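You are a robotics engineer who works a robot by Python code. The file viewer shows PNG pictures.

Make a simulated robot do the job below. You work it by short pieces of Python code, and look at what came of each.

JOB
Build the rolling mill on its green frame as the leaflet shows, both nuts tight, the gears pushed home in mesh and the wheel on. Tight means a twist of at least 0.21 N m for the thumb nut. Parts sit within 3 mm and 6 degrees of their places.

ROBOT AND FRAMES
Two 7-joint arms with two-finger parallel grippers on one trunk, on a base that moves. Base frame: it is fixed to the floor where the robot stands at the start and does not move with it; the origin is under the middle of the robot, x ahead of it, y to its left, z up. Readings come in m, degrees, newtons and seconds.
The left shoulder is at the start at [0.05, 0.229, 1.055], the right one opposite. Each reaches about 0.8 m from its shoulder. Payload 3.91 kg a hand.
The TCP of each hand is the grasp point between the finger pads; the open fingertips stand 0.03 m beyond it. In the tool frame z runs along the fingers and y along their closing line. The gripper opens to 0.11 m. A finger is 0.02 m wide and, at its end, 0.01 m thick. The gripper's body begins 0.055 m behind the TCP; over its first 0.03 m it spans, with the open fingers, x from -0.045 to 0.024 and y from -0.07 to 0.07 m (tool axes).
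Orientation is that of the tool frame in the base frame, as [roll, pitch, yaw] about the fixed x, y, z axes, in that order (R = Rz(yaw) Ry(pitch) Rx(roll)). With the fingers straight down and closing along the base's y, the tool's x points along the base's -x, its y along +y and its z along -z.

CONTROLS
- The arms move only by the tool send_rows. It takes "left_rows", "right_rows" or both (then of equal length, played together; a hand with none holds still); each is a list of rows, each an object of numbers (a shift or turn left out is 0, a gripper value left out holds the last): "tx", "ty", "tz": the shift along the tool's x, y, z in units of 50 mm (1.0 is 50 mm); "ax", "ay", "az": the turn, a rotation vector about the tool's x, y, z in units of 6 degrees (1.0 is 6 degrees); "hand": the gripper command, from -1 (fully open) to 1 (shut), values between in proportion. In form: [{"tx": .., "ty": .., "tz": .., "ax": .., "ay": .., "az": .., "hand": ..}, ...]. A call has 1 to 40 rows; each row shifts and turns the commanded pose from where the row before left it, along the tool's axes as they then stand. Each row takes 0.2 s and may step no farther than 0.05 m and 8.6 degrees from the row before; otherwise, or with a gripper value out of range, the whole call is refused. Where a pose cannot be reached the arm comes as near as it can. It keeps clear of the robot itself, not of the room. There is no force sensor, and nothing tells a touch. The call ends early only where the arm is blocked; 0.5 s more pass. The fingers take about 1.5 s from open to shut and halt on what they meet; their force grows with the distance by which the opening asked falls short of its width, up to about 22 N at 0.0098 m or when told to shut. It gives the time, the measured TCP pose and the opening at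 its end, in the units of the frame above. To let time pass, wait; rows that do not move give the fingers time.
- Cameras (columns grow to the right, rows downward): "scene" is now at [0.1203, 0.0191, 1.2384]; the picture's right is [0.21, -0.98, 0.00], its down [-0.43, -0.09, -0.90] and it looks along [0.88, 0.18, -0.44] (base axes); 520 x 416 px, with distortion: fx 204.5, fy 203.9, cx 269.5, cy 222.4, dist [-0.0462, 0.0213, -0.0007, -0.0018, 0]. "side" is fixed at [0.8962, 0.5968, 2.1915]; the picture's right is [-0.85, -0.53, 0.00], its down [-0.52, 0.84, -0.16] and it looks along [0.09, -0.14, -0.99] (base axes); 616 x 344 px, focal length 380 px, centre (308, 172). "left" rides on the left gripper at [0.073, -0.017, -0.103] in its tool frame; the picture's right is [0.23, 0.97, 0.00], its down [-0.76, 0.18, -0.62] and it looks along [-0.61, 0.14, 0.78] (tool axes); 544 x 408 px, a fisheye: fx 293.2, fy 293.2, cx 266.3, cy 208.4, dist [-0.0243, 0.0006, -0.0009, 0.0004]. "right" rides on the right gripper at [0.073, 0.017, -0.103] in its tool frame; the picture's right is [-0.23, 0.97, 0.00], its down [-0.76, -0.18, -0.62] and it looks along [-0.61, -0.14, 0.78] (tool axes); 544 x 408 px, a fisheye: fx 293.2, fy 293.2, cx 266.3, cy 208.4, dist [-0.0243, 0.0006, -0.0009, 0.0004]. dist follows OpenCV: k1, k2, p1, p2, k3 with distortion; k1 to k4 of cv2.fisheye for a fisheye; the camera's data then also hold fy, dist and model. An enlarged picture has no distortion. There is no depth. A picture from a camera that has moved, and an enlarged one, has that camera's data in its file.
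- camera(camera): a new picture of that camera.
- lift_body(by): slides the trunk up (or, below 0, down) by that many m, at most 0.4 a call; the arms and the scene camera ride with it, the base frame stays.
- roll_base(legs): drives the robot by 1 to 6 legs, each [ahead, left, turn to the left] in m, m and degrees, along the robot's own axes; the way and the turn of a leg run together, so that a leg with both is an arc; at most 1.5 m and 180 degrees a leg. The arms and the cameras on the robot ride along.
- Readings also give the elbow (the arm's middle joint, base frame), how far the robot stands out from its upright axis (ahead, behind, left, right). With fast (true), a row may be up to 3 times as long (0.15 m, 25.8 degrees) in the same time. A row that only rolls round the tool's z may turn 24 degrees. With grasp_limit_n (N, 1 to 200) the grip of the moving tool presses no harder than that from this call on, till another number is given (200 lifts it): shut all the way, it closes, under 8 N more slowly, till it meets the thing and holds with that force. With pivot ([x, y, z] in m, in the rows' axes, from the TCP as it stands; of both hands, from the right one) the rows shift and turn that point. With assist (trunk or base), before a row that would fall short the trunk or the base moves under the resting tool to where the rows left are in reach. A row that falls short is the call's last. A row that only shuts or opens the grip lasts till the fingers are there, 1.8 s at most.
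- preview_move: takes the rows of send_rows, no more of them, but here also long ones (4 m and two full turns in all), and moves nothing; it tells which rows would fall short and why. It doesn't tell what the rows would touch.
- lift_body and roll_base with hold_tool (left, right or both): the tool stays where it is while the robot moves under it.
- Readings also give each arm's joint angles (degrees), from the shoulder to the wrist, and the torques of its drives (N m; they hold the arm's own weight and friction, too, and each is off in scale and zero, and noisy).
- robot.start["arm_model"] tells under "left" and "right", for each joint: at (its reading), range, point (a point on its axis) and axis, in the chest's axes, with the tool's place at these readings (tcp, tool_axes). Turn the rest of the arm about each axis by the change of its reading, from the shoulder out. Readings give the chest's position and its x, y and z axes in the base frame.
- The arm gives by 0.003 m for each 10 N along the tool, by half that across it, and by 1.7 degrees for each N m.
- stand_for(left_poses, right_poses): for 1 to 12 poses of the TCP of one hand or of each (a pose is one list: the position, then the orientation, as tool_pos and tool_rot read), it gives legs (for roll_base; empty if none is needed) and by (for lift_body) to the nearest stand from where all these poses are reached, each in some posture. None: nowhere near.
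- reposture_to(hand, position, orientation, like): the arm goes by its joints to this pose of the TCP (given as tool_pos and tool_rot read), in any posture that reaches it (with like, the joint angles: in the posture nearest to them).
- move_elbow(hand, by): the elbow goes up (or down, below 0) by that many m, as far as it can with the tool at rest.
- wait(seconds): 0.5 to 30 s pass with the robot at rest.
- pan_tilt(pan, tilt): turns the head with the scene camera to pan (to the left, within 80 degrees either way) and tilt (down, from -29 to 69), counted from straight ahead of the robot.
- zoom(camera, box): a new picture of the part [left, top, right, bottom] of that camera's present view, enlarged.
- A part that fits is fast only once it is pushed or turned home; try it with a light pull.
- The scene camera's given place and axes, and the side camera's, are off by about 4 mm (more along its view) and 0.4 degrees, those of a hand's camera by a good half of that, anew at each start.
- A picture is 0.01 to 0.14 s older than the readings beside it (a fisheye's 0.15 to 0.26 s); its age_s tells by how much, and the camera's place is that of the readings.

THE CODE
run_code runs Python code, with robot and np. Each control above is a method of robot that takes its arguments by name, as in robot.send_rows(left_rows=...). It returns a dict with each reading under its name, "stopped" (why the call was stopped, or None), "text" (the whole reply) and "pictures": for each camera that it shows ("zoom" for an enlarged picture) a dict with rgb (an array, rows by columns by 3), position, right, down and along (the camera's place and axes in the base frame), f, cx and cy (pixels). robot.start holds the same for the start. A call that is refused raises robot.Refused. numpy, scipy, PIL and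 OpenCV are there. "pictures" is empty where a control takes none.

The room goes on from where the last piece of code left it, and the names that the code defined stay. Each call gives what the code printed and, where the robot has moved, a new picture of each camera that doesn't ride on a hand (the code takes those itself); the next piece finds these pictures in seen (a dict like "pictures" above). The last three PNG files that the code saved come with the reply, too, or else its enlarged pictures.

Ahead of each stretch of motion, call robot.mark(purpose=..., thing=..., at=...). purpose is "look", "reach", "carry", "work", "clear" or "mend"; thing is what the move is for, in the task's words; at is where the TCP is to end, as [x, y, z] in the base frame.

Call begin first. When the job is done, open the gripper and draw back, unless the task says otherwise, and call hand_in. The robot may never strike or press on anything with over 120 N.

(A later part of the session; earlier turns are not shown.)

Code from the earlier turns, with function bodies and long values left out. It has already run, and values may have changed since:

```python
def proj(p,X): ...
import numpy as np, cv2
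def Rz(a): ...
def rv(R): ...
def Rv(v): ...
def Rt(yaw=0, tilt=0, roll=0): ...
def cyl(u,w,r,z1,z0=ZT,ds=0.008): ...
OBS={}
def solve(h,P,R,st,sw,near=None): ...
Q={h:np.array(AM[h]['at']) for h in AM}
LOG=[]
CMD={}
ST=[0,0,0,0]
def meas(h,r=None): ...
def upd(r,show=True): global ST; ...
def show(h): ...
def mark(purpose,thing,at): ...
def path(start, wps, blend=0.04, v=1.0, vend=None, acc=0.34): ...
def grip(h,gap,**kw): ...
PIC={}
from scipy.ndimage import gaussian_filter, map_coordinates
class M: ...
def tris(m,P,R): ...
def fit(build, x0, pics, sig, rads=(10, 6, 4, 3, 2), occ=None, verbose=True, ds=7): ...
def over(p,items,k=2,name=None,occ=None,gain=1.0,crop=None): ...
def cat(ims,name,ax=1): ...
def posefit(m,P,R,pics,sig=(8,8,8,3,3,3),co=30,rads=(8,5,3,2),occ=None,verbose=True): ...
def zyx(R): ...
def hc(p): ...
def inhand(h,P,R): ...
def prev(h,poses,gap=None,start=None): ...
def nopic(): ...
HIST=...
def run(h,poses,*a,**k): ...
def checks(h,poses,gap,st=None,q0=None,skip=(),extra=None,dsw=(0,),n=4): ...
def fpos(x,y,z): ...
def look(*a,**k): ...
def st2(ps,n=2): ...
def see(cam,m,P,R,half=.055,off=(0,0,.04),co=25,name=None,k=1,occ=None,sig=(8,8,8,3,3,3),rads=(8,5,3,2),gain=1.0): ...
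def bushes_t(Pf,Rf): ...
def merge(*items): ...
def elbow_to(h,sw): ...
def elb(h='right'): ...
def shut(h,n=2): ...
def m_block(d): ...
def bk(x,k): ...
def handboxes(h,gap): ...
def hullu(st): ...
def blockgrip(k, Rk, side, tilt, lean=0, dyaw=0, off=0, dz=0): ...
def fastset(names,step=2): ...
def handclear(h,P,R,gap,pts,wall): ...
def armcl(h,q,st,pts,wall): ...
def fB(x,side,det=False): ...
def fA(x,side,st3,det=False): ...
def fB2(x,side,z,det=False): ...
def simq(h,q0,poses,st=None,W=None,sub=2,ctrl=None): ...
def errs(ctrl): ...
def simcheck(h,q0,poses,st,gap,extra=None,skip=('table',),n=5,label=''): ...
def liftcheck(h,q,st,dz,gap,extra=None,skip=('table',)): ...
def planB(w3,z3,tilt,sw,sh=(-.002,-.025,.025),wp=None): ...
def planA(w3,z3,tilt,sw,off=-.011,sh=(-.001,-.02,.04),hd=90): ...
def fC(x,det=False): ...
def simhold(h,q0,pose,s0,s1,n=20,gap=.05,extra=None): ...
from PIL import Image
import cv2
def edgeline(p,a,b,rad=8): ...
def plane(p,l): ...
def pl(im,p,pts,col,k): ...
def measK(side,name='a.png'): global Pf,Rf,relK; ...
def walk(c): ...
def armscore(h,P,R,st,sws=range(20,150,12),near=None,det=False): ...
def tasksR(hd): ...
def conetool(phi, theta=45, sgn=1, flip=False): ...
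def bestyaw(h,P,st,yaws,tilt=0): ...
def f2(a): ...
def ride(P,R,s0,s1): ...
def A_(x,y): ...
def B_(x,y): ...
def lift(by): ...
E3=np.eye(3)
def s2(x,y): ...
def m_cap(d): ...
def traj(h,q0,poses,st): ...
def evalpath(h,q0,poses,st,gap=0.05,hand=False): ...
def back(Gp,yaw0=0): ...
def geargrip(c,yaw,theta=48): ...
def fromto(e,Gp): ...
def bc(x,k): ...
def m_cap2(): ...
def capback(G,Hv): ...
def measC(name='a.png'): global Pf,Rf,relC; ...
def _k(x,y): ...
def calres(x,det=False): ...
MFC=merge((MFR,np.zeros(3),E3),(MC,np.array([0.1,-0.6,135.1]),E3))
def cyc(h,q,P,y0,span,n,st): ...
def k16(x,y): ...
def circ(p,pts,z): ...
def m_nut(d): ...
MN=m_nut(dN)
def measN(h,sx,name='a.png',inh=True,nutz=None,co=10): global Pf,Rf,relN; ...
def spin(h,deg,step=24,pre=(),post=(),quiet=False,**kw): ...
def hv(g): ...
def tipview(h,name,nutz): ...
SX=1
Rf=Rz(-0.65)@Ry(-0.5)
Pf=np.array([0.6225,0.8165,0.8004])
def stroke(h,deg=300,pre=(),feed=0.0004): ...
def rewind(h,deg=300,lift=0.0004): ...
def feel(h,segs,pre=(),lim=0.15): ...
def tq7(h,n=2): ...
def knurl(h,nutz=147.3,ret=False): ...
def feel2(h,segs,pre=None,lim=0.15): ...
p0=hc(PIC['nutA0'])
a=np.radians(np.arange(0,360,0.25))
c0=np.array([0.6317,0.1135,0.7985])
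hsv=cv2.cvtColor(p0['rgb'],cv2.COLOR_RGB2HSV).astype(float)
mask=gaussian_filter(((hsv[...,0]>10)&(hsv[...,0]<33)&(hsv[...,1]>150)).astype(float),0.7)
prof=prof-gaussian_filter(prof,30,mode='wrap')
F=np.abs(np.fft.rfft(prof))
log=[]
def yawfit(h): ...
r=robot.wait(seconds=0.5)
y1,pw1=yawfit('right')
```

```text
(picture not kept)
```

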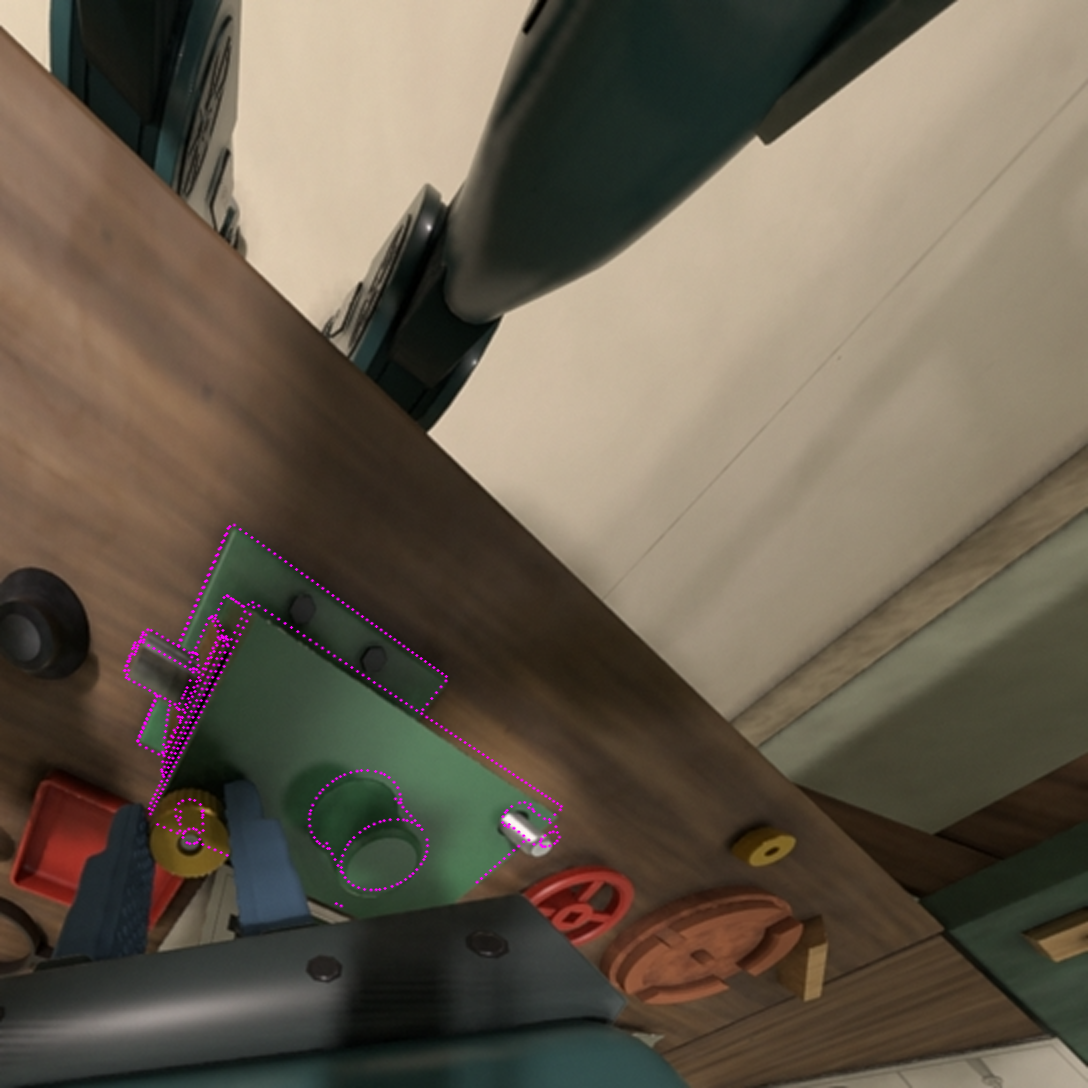

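```python
def knurl(h,nutz=147.0):
    P0_=fpos(26.5*SX,-53*SX,nutz); pn=hc(look(h,P0_+np.array([0,0,0.012]),0.02)); nopic()
    P_,_=posefit(MN,P0_,E3,[pn],sig=(2,2,2,.05,.05,.01),co=35,rads=(8,5,3,2),verbose=False)[:2]
    R=CMD[h][1]; a=np.radians(np.arange(-50,50,0.25))
    hsv=cv2.cvtColor(pn['rgb'],cv2.COLOR_RGB2HSV).astype(float)
    mask=gaussian_filter(((hsv[...,0]>10)&(hsv[...,0]<33)&(hsv[...,1]>150)).astype(float),1)
    prof=0
    for rr in np.arange(12.0,15.6,0.1):
        X=P_+np.array([0,0,0.0045])+(np.outer(np.cos(a),R[:,0])+np.outer(np.sin(a),R[:,1]))*rr*1e-3
        uv=proj(pn,X); prof=prof+map_coordinates(mask,[uv[:,1],uv[:,0]],order=1)
    prof=prof-gaussian_filter(prof,30); F=np.sum(prof*np.hanning(len(a))*np.exp(-32j*a))
    ph=-np.degrees(np.angle(F))/32
    yw=yawfit(h)[0][0]; ty=np.degrees(np.arctan2(R[1,0],R[0,0]))
    return dict(inhand=round(ph%11.25,2),world_cw=round((ph-ty+yw)%11.25,2),fyaw=round(yw,2),amp=round(abs(F)))
print(knurl('right'))
for i in range(2):
    r=spin('right',25.5,step=25.5,quiet=True,fast=True,grasp_limit_n=200)
    e=np.degrees(rv(CMD['right'][1].T@meas('right',r)[1]))[2]
    print(r['t'],'q7',Q['right'][6],'torque',r['right_joint torques'][6],'lag %.1f'%e,r['right_finger_gap'])
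    r=robot.wait(seconds=0.5); upd(r,False); e=np.degrees(rv(CMD['right'][1].T@meas('right',r)[1]))[2]
    print('   ',r['t'],'torque',r['right_joint torques'][6],'lag %.1f'%e,r['right_finger_gap'],knurl('right'))
```

```text
{'inhand': np.float64(5.24), 'world_cw': np.float64(9.01), 'fyaw': np.float64(-1.23), 'amp': 190}
292.2 q7 83.6 torque 0.22 lag -0.4 0.0267
    292.7 torque 0.17 lag -0.3 0.0267 {'inhand': np.float64(1.83), 'world_cw': np.float64(8.57), 'fyaw': np.float64(-1.26), 'amp': 219}
293.3 q7 108.6 torque 0.17 lag -0.5 0.0274
    293.8 torque 0.08 lag -0.3 0.0271 {'inhand': np.float64(10.01), 'world_cw': np.float64(8.73), 'fyaw': np.float64(-1.03), 'amp': 175}
at 294 s; pictures: scene, side, z.png
```

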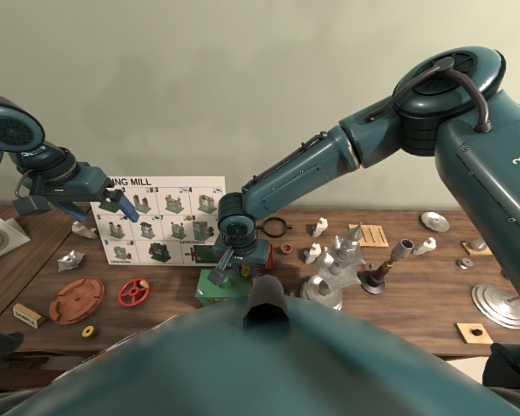

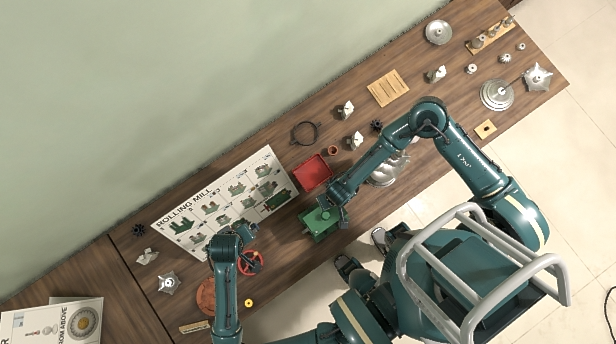

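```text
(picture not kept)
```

```python
mark('clear','thumb nut',CMD['right'][0]+np.array([0,0,0.06]))
r=spin('right',1e-6,pre=[{'hand':hv(0.04)}],post=[{}],quiet=True)
e=np.degrees(rv(CMD['right'][1].T@meas('right',r)[1]))[2]
print('torque',r['right_joint torques'][6],'lag %.1f'%e,knurl('right')); show('right')
P_,R_=measN('right',1,inh=False,nutz=147,co=14)
```

```text
torque 0.0 lag -0.3 {'inhand': np.float64(10.02), 'world_cw': np.float64(8.89), 'fyaw': np.float64(-0.88), 'amp': 219}
right P [0.6487 0.7603 0.9821] yaw,tilt,roll [-10.7  -0.2   0.3] gap 0.0403 q [ 103.2   -3.4 -122.8  100.8   98.7  -54.9  108.7] sw 123 | meas-cmd mm [ 0.  -1.9 -0. ] deg [0.33 0.14 0.3 ]
   torq [13.69, 0.86, 6.51, -1.54, 0.08, 0.01, 0.0]
fit [-0.45  1.2  -2.1   0.37  0.11 -0.18] 
 sd [0.2  0.13 0.09 0.05 0.08 0.05] ['n346 med0.50', 'n133 med0.40']
frame [0.6255 0.8167 0.8001] [-0.68 -0.7   0.23]  nut-stud [  0.86   0.07 147.61]  tcp-stud [ -0.48  -0.47 181.93] tool tilt [-0.7  -0.23] in hand [-1.61  0.98 34.3 ]
at 295 s; pictures: scene, side, z.png, a.png
```

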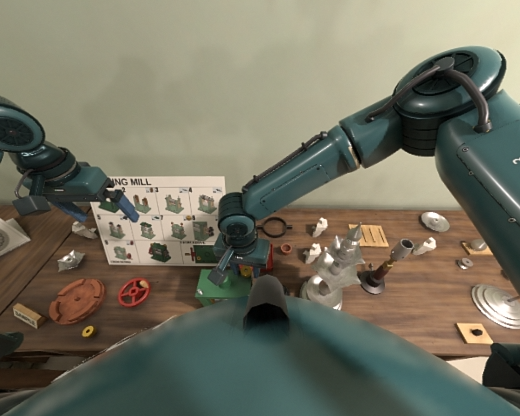

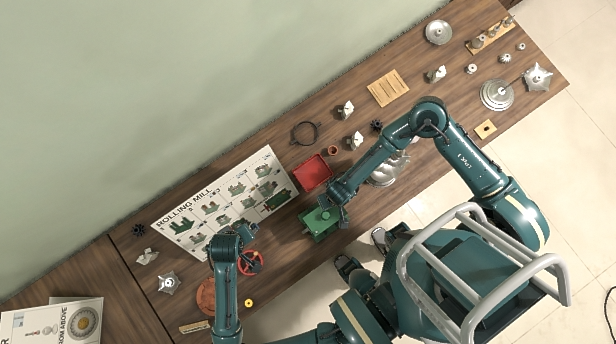

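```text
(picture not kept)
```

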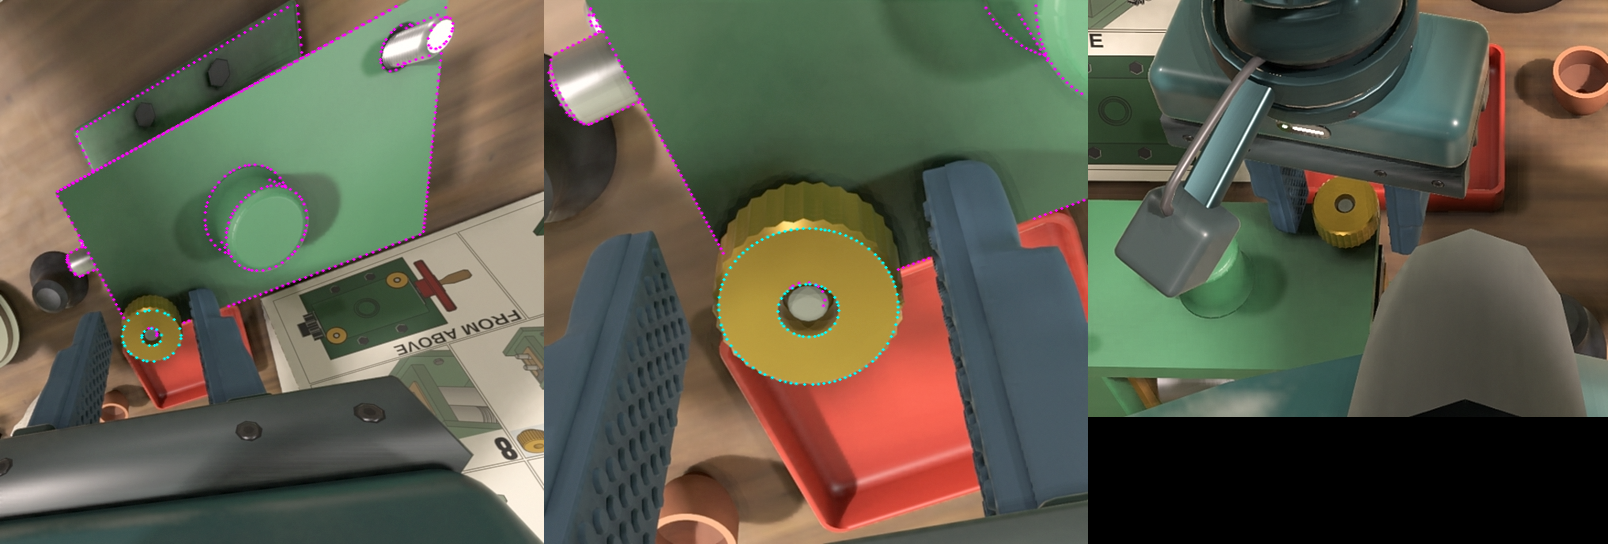

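```python
MFN=merge((MFC,np.zeros(3),E3),(MN,np.array([26.5,-53,147.5]),E3))
OBS['nutA']=cyl(0.647,0.761,0.0145,0.966,0.947,ds=0.005)
pa=hc(PIC['wideA']); pg=hc(PIC['gearA1'])
def rect(p,c,z,half=0.035,n=700):
    g_=np.linspace(half,-half,n); U,W=np.meshgrid(g_,g_,indexing='ij')
    X=np.stack([c[0]+U,c[1]+W,np.full_like(U,z)],-1).reshape(-1,3); uv=proj(p,X)
    im=np.stack([map_coordinates(p['rgb'][...,k].astype(float),[uv[:,1],uv[:,0]],order=1) for k in range(3)],-1).reshape(n,n,3)
    return np.clip(255*(im/255)**0.55,0,255).astype(np.uint8)
print(pg['position'])
cat([rect(pg,(0.783,0.452),0.8126),rect(pa,(0.783,0.452),0.8126)],'a.png')
Image.fromarray(np.clip(255*(pg['rgb']/255.)**0.55,0,255).astype(np.uint8)).resize((1088,1088),Image.LANCZOS).save('b.png')
```

```text
[0.8025 0.4761 1.0191]
at 295 s; pictures: a.png, b.png
```

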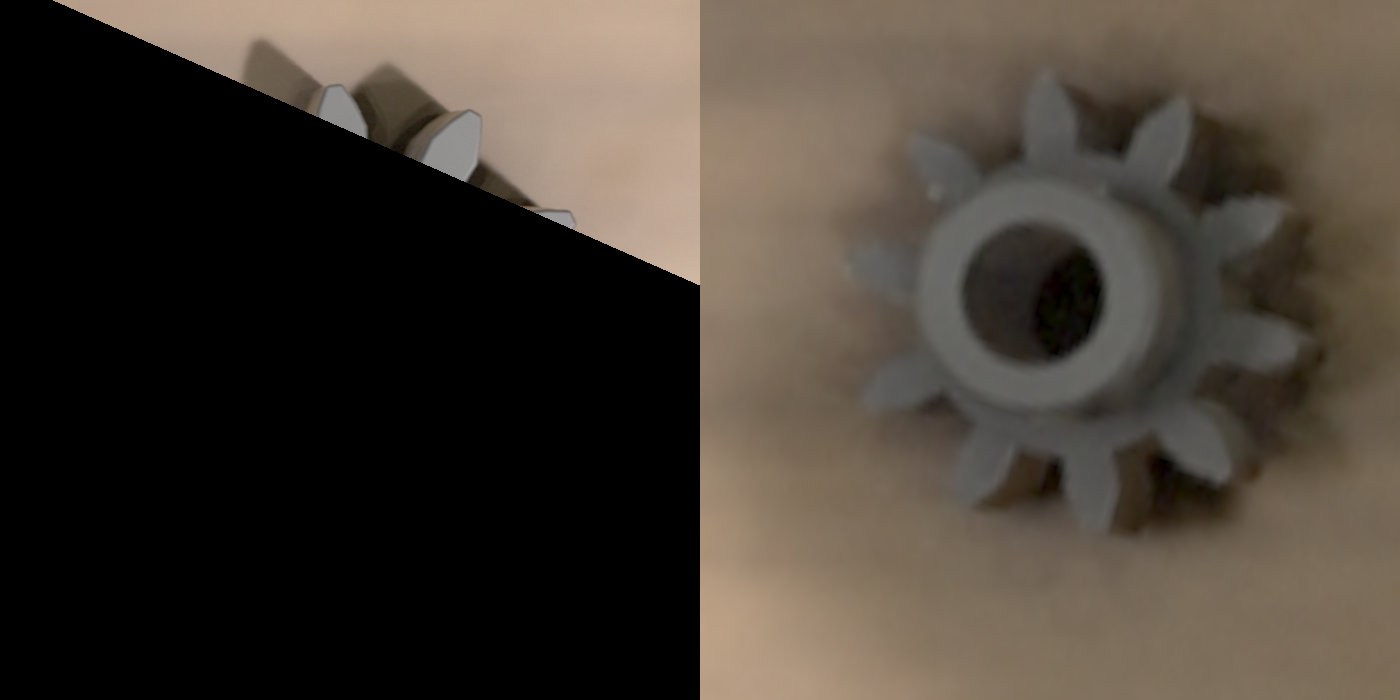

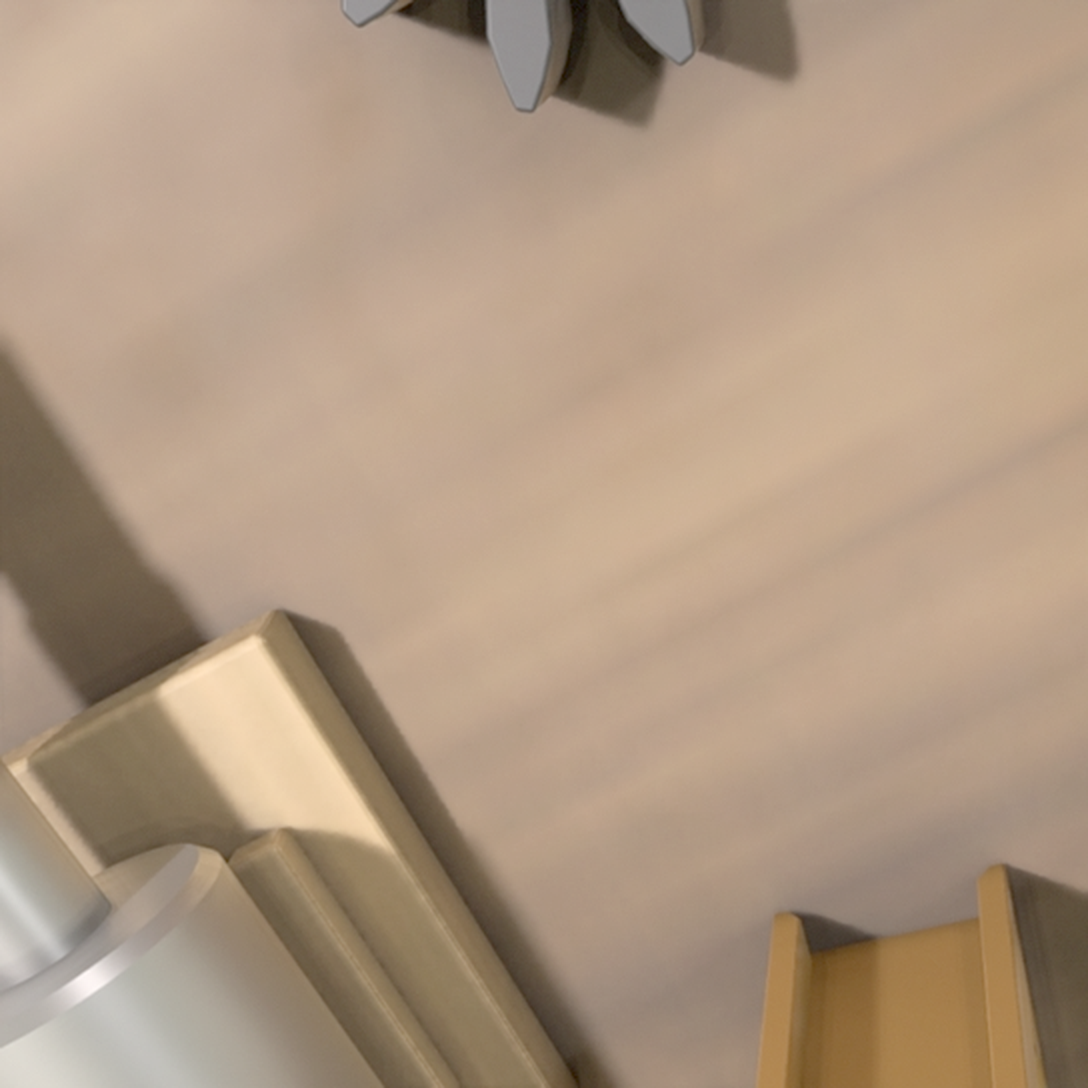

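```python
def m_gear(d):
    rt,wt,rp,wp,rr,wr,Ft,rh,Hh,rb=d
    poly=[]
    for k_ in range(10):
        c_,s_=np.cos(np.radians(36*k_)),np.sin(np.radians(36*k_))
        for x_,y_ in ((rr,-wr),(rp,-wp),((rp+rt)/2+.15,-(wp+wt)/2-.3),(rt,-wt),(rt,wt),((rp+rt)/2+.15,(wp+wt)/2+.3),(rp,wp),(rr,wr)): poly.append((c_*x_-s_*y_,s_*x_+c_*y_))
    m=M(); m.cyl((0,0),rr,0,Ft,ends=(0,0),sil=False,n=20)
    for k_ in range(10):
        t_=poly[8*k_:8*k_+8]
        for z_ in (0,Ft):
            for a_,b_ in zip(t_[:-1],t_[1:]): m.line((*a_,z_),(*b_,z_))
            for i in range(1,7): m.T.append((np.array((*t_[0],z_)),np.array((*t_[i],z_)),np.array((*t_[i+1],z_))))
        for a_,b_ in zip(t_[:-1],t_[1:]):
            m.T.append((np.array((*a_,0)),np.array((*b_,0)),np.array((*b_,Ft)))); m.T.append((np.array((*a_,0)),np.array((*b_,Ft)),np.array((*a_,Ft))))
        for i in (3,4): m.line((*t_[i],0),(*t_[i],Ft))
    m.cyl((0,0),rh,Ft,Hh,ends=(0,1)); m.ring((0,0),rb,Hh,n=24)
    return m
dG=np.array([23.7,0.7,19,2.75,14.6,2.5,13.6,11.75,26.6,7.0]); MG=m_gear(dG)
gA_=np.array([0.7878,0.4496,0.799]); RgA=Rz(8)
def hubgrip(c,yaw,theta=48,up=0.001,fw=0):
    R=Rt(yaw,theta); f=np.array([np.cos(np.radians(yaw)),np.sin(np.radians(yaw)),0])
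    return (c+np.array([0,0,dG[6]*1e-3+up])-0.0298*R[:,2]-0.0092*R[:,0]+fw*f,R)
GG=hubgrip(gA_,103); print(GG[0])
HG=(GG[0]+np.array([0.012,-0.005,0.135]),GG[1])
wps=[(CMD['right'][0]+np.array([0,0,0.055]),Rt(-5,0)),(np.array([0.78,0.69,1.07]),Rt(35,12)),(np.array([0.85,0.55,1.07]),Rt(72,28)),(HG[0]+np.array([0.025,0.02,0.04]),Rt(98,44)),HG]
psG=path(CMD['right'],wps,blend=0.07)
q=checks('right',psG,0.04,skip=('table','f+/nutA','f-/nutA'),n=8)
for sw in (100,106,112):
    q=solve('right',*HG,ST,sw,near=q); print(sw,np.round(q)); liftcheck('right',q,ST,-0.085,0.04)
    S_=[ST[0],ST[1],ST[2]-0.085,ST[3]]
    checks('right',path((HG[0]-np.array([0,0,0.085]),HG[1]),[GG],v=0.4),0.04,st=S_,q0=q,skip=('table',),n=7)
```

```text
[0.7914 0.434  0.8404]
  rows 19 sw [122 121 118 111 102  99 101 101] margin 20 err 0.0000 qend [  72   52  -95   64  139  -75 -106]
   dsw 0 f+@0/cap 13, f-@0/frame 15, f-u@0/nutA 24, f-@0/blockR 26, f+@0/rollsin 40, f-@0/bushes 44, cam@9/lamp 50, body@18/torch 55
100 [  71.   52.  -94.   64.  138.  -75. -106.]
  lift: f-/stone1 50, fore/torch 51, f+u/torchknob 57, cam/board 66, f-/stone2 71
  rows 4 sw [100 101 102 102 102] margin 26 err 0.0000 qend [  66   50  -94   61  138  -72 -111]
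   dsw 0 cam@3/board 16, body@3/torchknob 17, fore@3/torch 35, f-@0/stone1 51, f-@3/stone2 64, cam@1/stone3 66
106 [  76.   51. -103.   64.  143.  -73. -109.]
  lift: f-/stone1 50, fore/torch 54, f+u/torchknob 57, cam/board 66, f-/stone2 71
  rows 4 sw [106 107 107 107 107] margin 21 err 0.0000 qend [  69   49 -101   61  143  -70 -113]
   dsw 0 cam@3/board 16, body@3/torchknob 17, fore@3/torch 35, f-@0/stone1 51, f-@3/stone2 64, cam@1/stone3 66
112 [  81.   50. -112.   64.  149.  -71. -111.]
  lift: f-/stone1 50, body/torch 55, f+u/torchknob 57, cam/board 66, f-/stone2 71
  rows 4 sw [111 111 112 111 111] margin 15 err 0.0000 qend [  72   49 -107   61  147  -69 -115]
   dsw 0 cam@3/board 16, body@3/torchknob 17, fore@3/torch 35, f-@0/stone1 51, f-@3/stone2 64, cam@1/stone3 66
at 295 s; pictures: none, as the robot has not moved
```

```python
msg=prev('right',psG); print(msg); assert 'every row' in msg
mark('reach','gear',GG[0])
run('right',st2(psG),gap=0.04); elb()
PIC['gA3']=look('right',gA_+np.array([0,0,0.013]),0.04); PIC['gA3w']=look('right',gA_+np.array([-0.02,-0.03,0.013]),0.14); nopic()
p=hc(PIC['gA3'])
P_,R_=posefit(MG,gA_,RgA,[p],sig=(4,4,3,.3,.3,4),co=30,rads=(8,5,3,2))[:2]; print(P_,zyx(R_))
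a=over(p,[(MG,P_,R_)],k=2,gain=2); cat([np.array(a),cv2.resize(PIC['gA3w']['rgb'],None,fx=1.4,fy=1.4)],'a.png')
```

```text
every row is in reach
t 299.6 stand [0.3108 0.7022 1.2852 0.5   ]
right P [0.8031 0.4283 0.9736] yaw,tilt,roll [103.   48.1  -0. ] gap 0.0403 q [  70.1   51.2  -92.2   62.9  136.8  -76.  -106.3] sw 99 | meas-cmd mm [-0.2 -0.7 -1.8] deg [ 0.1   0.02 -0.  ]
   torq [14.17, 2.8, 6.83, 0.25, 0.97, -0.12, 0.01]
  arm flange/torch 94, wrist/wall 154, flange/torchknob 189
fit [0. 0. 0. 0. 0. 0.] 
 sd [4.  4.  3.  0.3 0.3 4. ] []
[0.7878 0.4496 0.799 ] [8. 0. 0.]
at 300 s; pictures: scene, side, z.png, a.png
```

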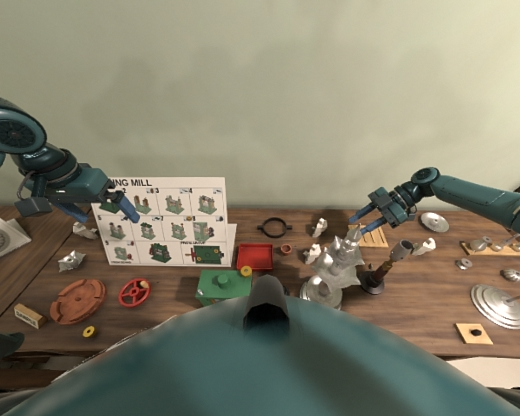

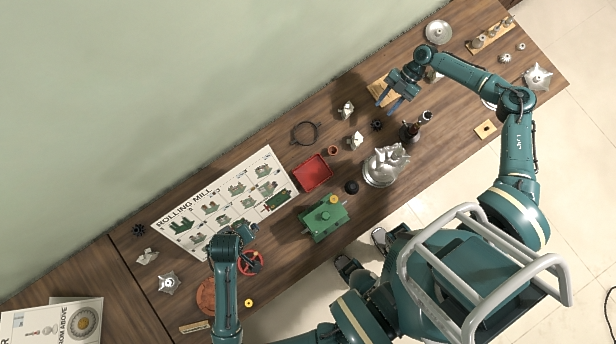

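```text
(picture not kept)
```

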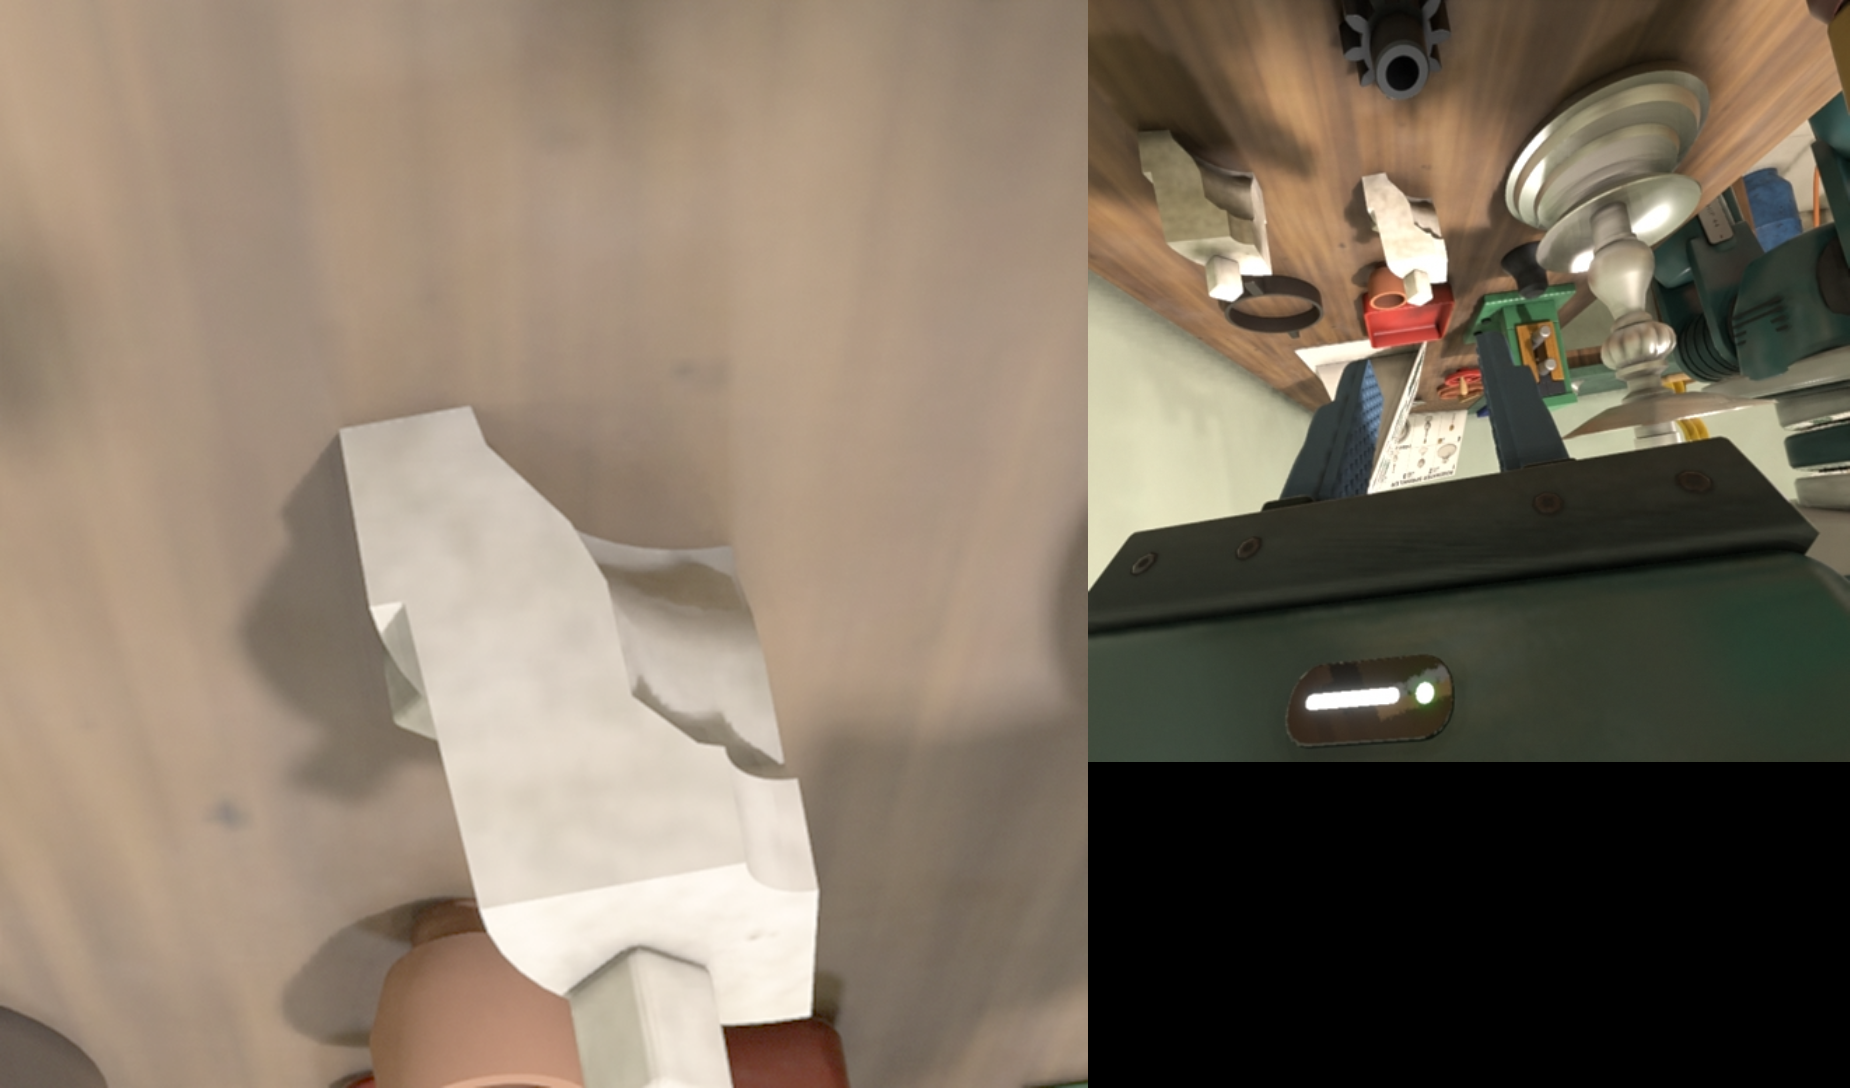

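```python
def lift(by):
    r=robot.lift_body(by=by)
    if r['stopped']: print('STOP',r['stopped'])
    z0=ST[2]; upd(r); dz=ST[2]-z0
    d=by if abs(dz-by)<0.007 else dz
    for h in ('left','right'): CMD[h]=(CMD[h][0]+np.array([0,0,d]),CMD[h][1])
    return r
liftcheck('right',Q['right'],ST,-0.085,0.04)
lift(-0.085); show('right')
PIC['gA4']=look('right',gA_+np.array([0,0,0.013]),0.036); nopic()
p=hc(PIC['gA4'])
P_,R_=posefit(MG,gA_,RgA,[p],sig=(4,4,3,.3,.3,4),co=40,rads=(8,5,3,2))[:2]; print(P_,zyx(R_))
over(p,[(MG,P_,R_)],k=2,gain=2,name='a.png');
```

```text
lift: f-/stone1 50, fore/torch 52, f+u/torchknob 58, cam/board 66, cam/stone3 71
t 301.2 stand [0.3087 0.703  1.1999 0.5   ]
right P [0.8038 0.4279 0.8911] yaw,tilt,roll [103.   48.1  -0. ] gap 0.0403 q [  71.4   51.3  -94.4   63.2  138.2  -75.4 -106.7] sw 101 | meas-cmd mm [ 0.4 -1.1  0.7] deg [ 0.1   0.02 -0.  ]
   torq [14.17, 1.85, 6.74, -0.48, 1.0, -0.11, -0.03]
fit [-0.55  6.13 -3.92 -0.26 -0.12 -1.27] 
 sd [0.06 0.21 0.13 0.15 0.13 0.14] ['n349 med0.58']
[0.7859 0.4559 0.7987] [ 6.73 -0.08 -0.27]
at 301 s; pictures: scene, side, z.png, a.png
```

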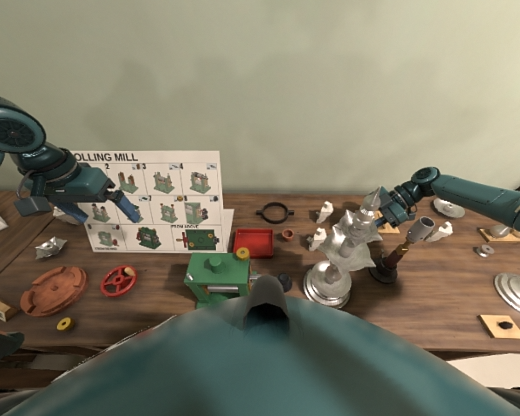

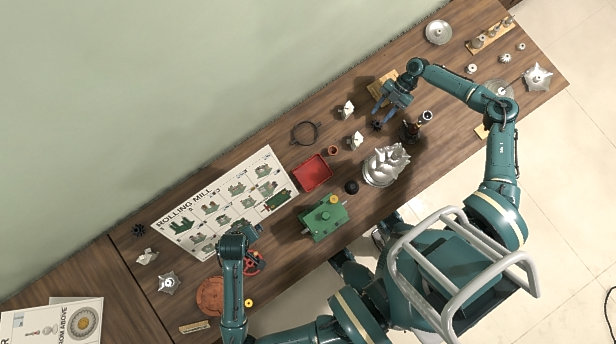

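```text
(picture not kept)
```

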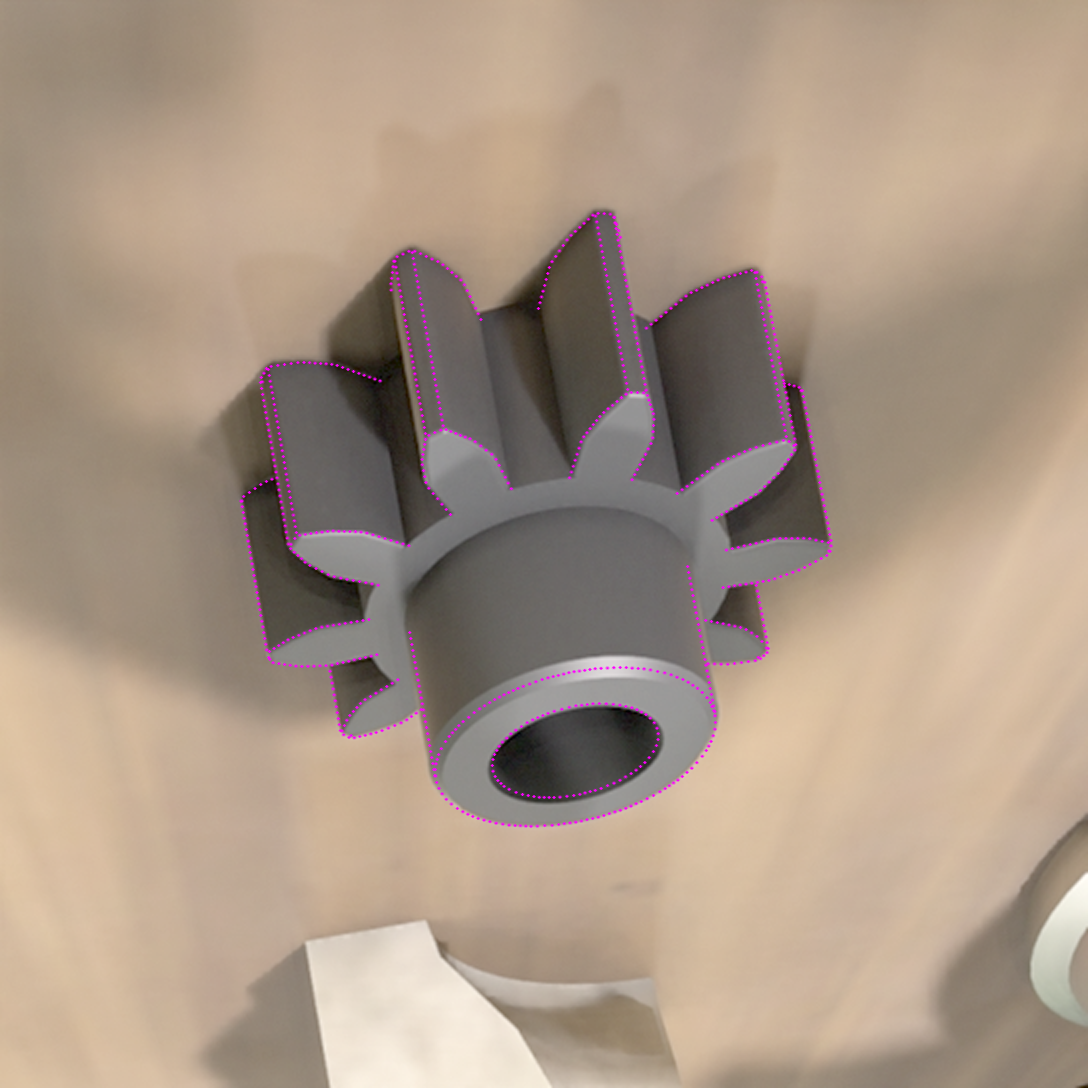

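```python
_mg=m_gear
def m_gear2(d):
    m=_mg(d); rh,Hh=d[7],d[8]
    keep=[]
    for a_,b_ in m.E:
        top=abs(a_[2]-Hh)<1e-6 and abs(b_[2]-Hh)<1e-6 and abs(np.hypot(a_[0],a_[1])-rh)<0.2
        if not top: keep.append((a_,b_))
    m.E=keep; m.ring((0,0),rh,Hh-0.7); m.ring((0,0),rh-0.7,Hh); m.ring((0,0),rh,d[6]); m.ring((0,0),d[4],d[6])
    return m
Pg,Rg=P_,R_
def bg(x,k): return m_gear2(x[:10]),Pg+x[10:13]*1e-3,Rv(np.radians(x[13:16]))@Rg
x=fit(bg,np.r_[dG,np.zeros(6)],[p],np.r_[.01,.2,.3,.3,.5,.3,.5,.4,.7,.3, 2,2,2,.2,.2,1],rads=(5,3,2,2)); x=x[0] if isinstance(x,tuple) else x
MG,gA_,RgA=bg(x,0); dG=x[:10]; print(gA_,zyx(RgA))
over(p,[(MG,gA_,RgA)],k=2,gain=2,name='b.png')
GG=hubgrip(gA_,103,up=0.003); GG=(GG[0],CMD['right'][1])
ps=path(CMD['right'],[(GG[0]+np.array([0.002,-0.004,0.018]),GG[1]),GG],v=0.4,blend=0.012)
checks('right',ps,0.04,skip=('table',),n=7);
```

```text
fit [23.7   0.83 18.97  2.72 15.38  2.47 13.84 12.   27.21  7.34 -0.06  0.47 -0.54 -0.13 -0.05 -0.09] 
 sd [0.01 0.04 0.23 0.08 0.09 0.11 0.08 0.05 0.09 0.07 0.06 0.24 0.19 0.13 0.1  0.12] ['n434 med0.36']
[0.7859 0.4563 0.7982] [ 6.65 -0.12 -0.41]
  rows 5 sw [101 101 102 102 103 103] margin 26 err 0.0000 qend [  66   49  -95   62  138  -70 -110]
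   dsw 0 body@4/torchknob 15, cam@4/board 18, fore@4/torch 31, f-@0/stone1 51, f-@4/stone2 57, cam@1/stone3 70
at 301 s; pictures: b.png
```

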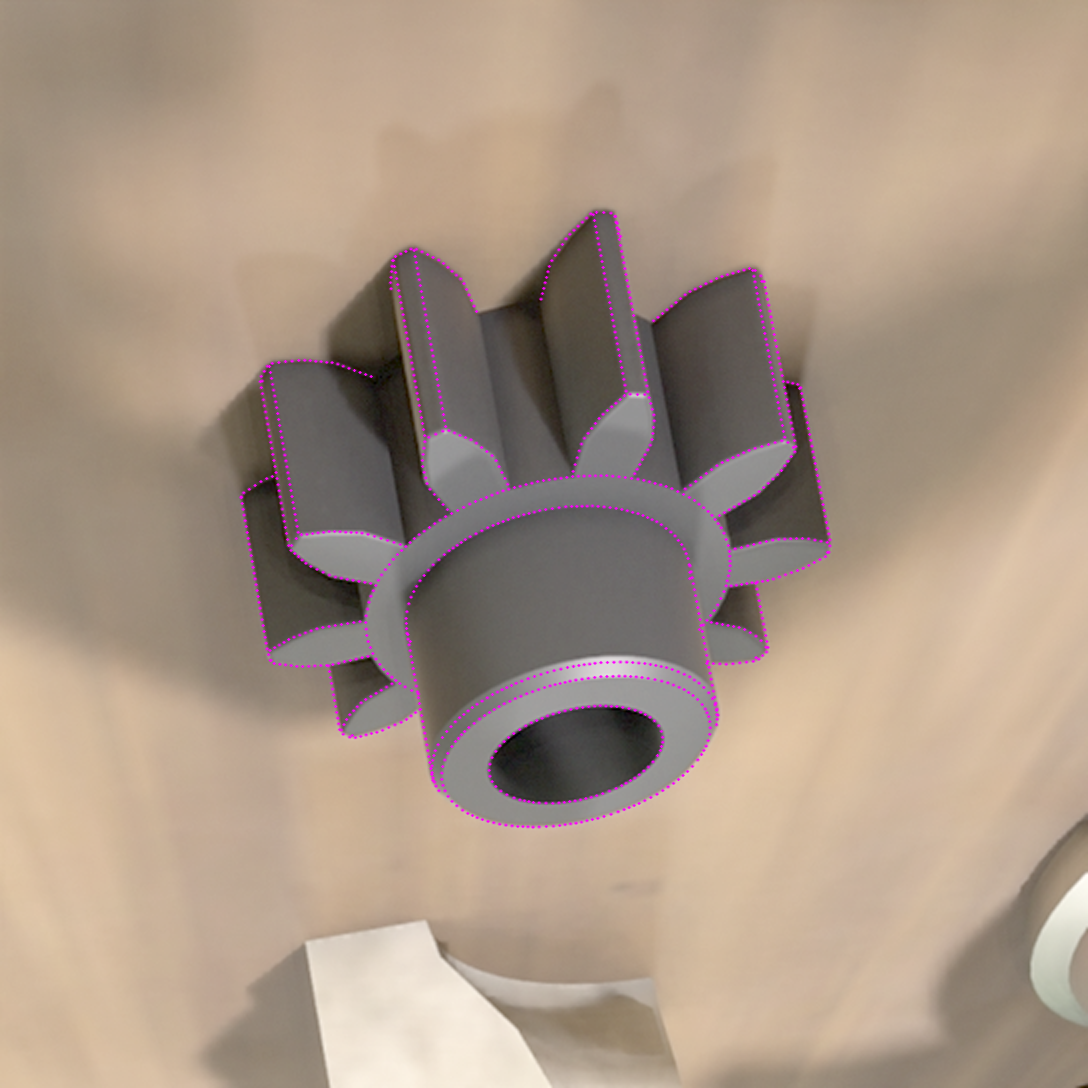

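```python
run('right',st2(ps))
def gearinfo(h,P_,R_):
    P,R=CMD[h]; c=R_.T@(P+R@np.array([0.0092,0,0.0298])-P_)*1000
    print('  finger corner in gear: height over teeth %.2f'%(c[2]-dG[6]),' along/across',(np.array([-(R_.T@R[:,0])[:2]/np.linalg.norm((R_.T@R[:,0])[:2]),(R_.T@R[:,1])[:2]])@c[:2]).round(2))
P_,R_=see('right',MG,gA_,RgA,half=0.036,off=(0,0,0.013),name='a.png',sig=(3,3,3,.3,.3,2),co=25,gain=2,k=2)[:2]
gearinfo('right',P_,R_)
```

```text
t 302.6 stand [0.3089 0.703  1.1999 0.5   ]
right P [0.7902 0.4405 0.8389] yaw,tilt,roll [103.   48.1  -0. ] gap 0.0403 q [  65.    49.2  -93.4   62.   137.4  -71.  -109.9] sw 102 | meas-cmd mm [ 0.7 -0.3 -2.9] deg [ 0.1   0.02 -0.  ]
   torq [14.69, 3.43, 6.41, 0.4, 0.92, -0.17, 0.04]
fit [ 0.01 -0.46  0.32  0.02  0.06 -0.08] 
 sd [0.04 0.14 0.05 0.1  0.08 0.11] ['n445 med0.41']
  pose [0.7863 0.456  0.7994] [ 6.56 -0.06 -0.38]
  finger corner in gear: height over teeth 1.77  along/across [0.35 0.34]
at 303 s; pictures: scene, side, a.png
```

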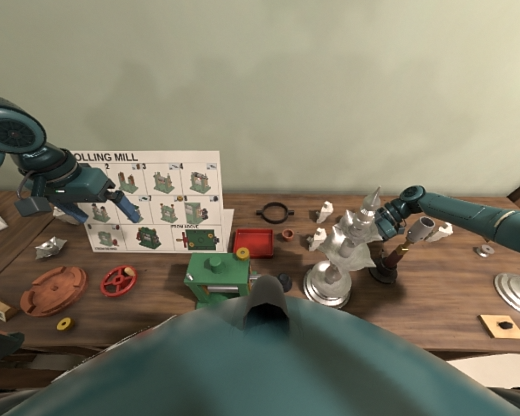

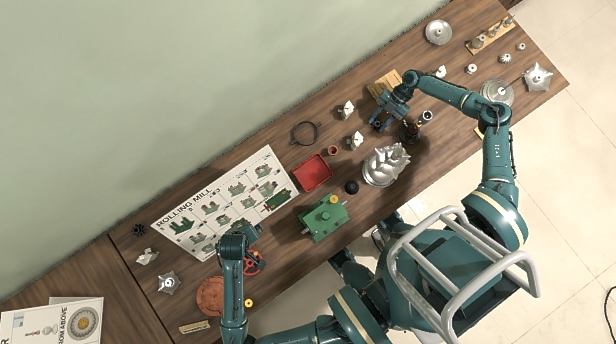

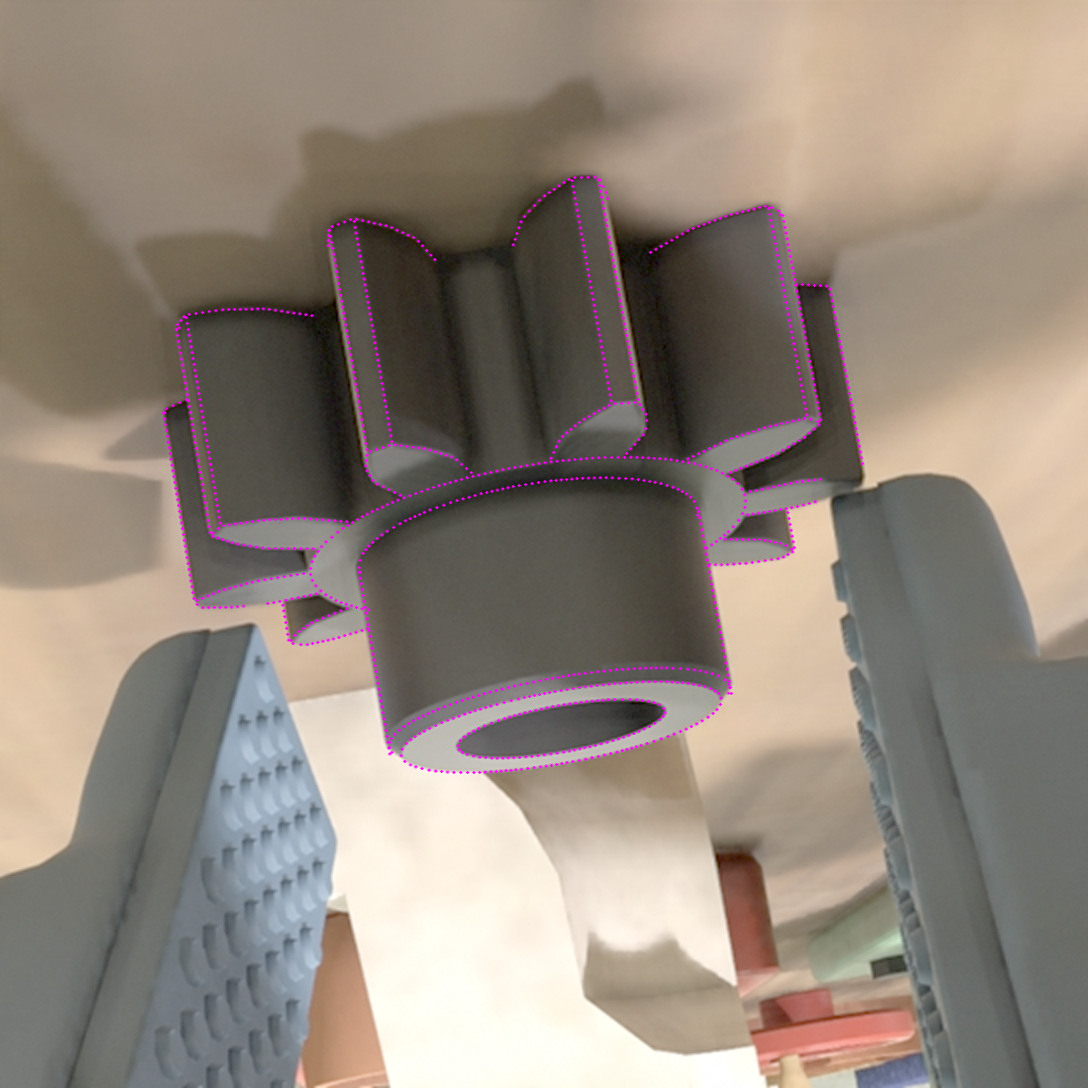

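```python
shut('right')
P_,R_=see('right',MG,P_,R_,half=0.036,off=(0,0,0.013),name='a.png',sig=(3,3,3,2,2,3),co=15,gain=2,k=2)[:2]
gearinfo('right',P_,R_); relG=inhand('right',P_,R_); print(relG[0],relG[1][:,2])
```

```text
right P [0.7896 0.4424 0.8418] yaw,tilt,roll [103.3  48.2  -0. ] gap 0.0236 q [  65.1   49.3  -93.3   62.2  137.5  -71.1 -109.9] sw 101 | meas-cmd mm [0.1 1.6 0. ] deg [0.19 0.05 0.3 ]
   torq [12.68, 3.94, 5.12, -0.95, 0.1, 0.02, 0.02]
fit [-0.26 -2.73  0.78 -0.1   0.    0.9 ] 
 sd [0.04 0.15 0.05 0.14 0.1  0.12] ['n385 med0.46']
  pose [0.7871 0.4532 0.7985] [ 7.46 -0.05 -0.48]
  finger corner in gear: height over teeth 2.63  along/across [3.17 0.48]
[ 0.0236 -0.0005  0.0383] [-0.7488 -0.     -0.6628]
at 304 s; pictures: scene, side, a.png
```

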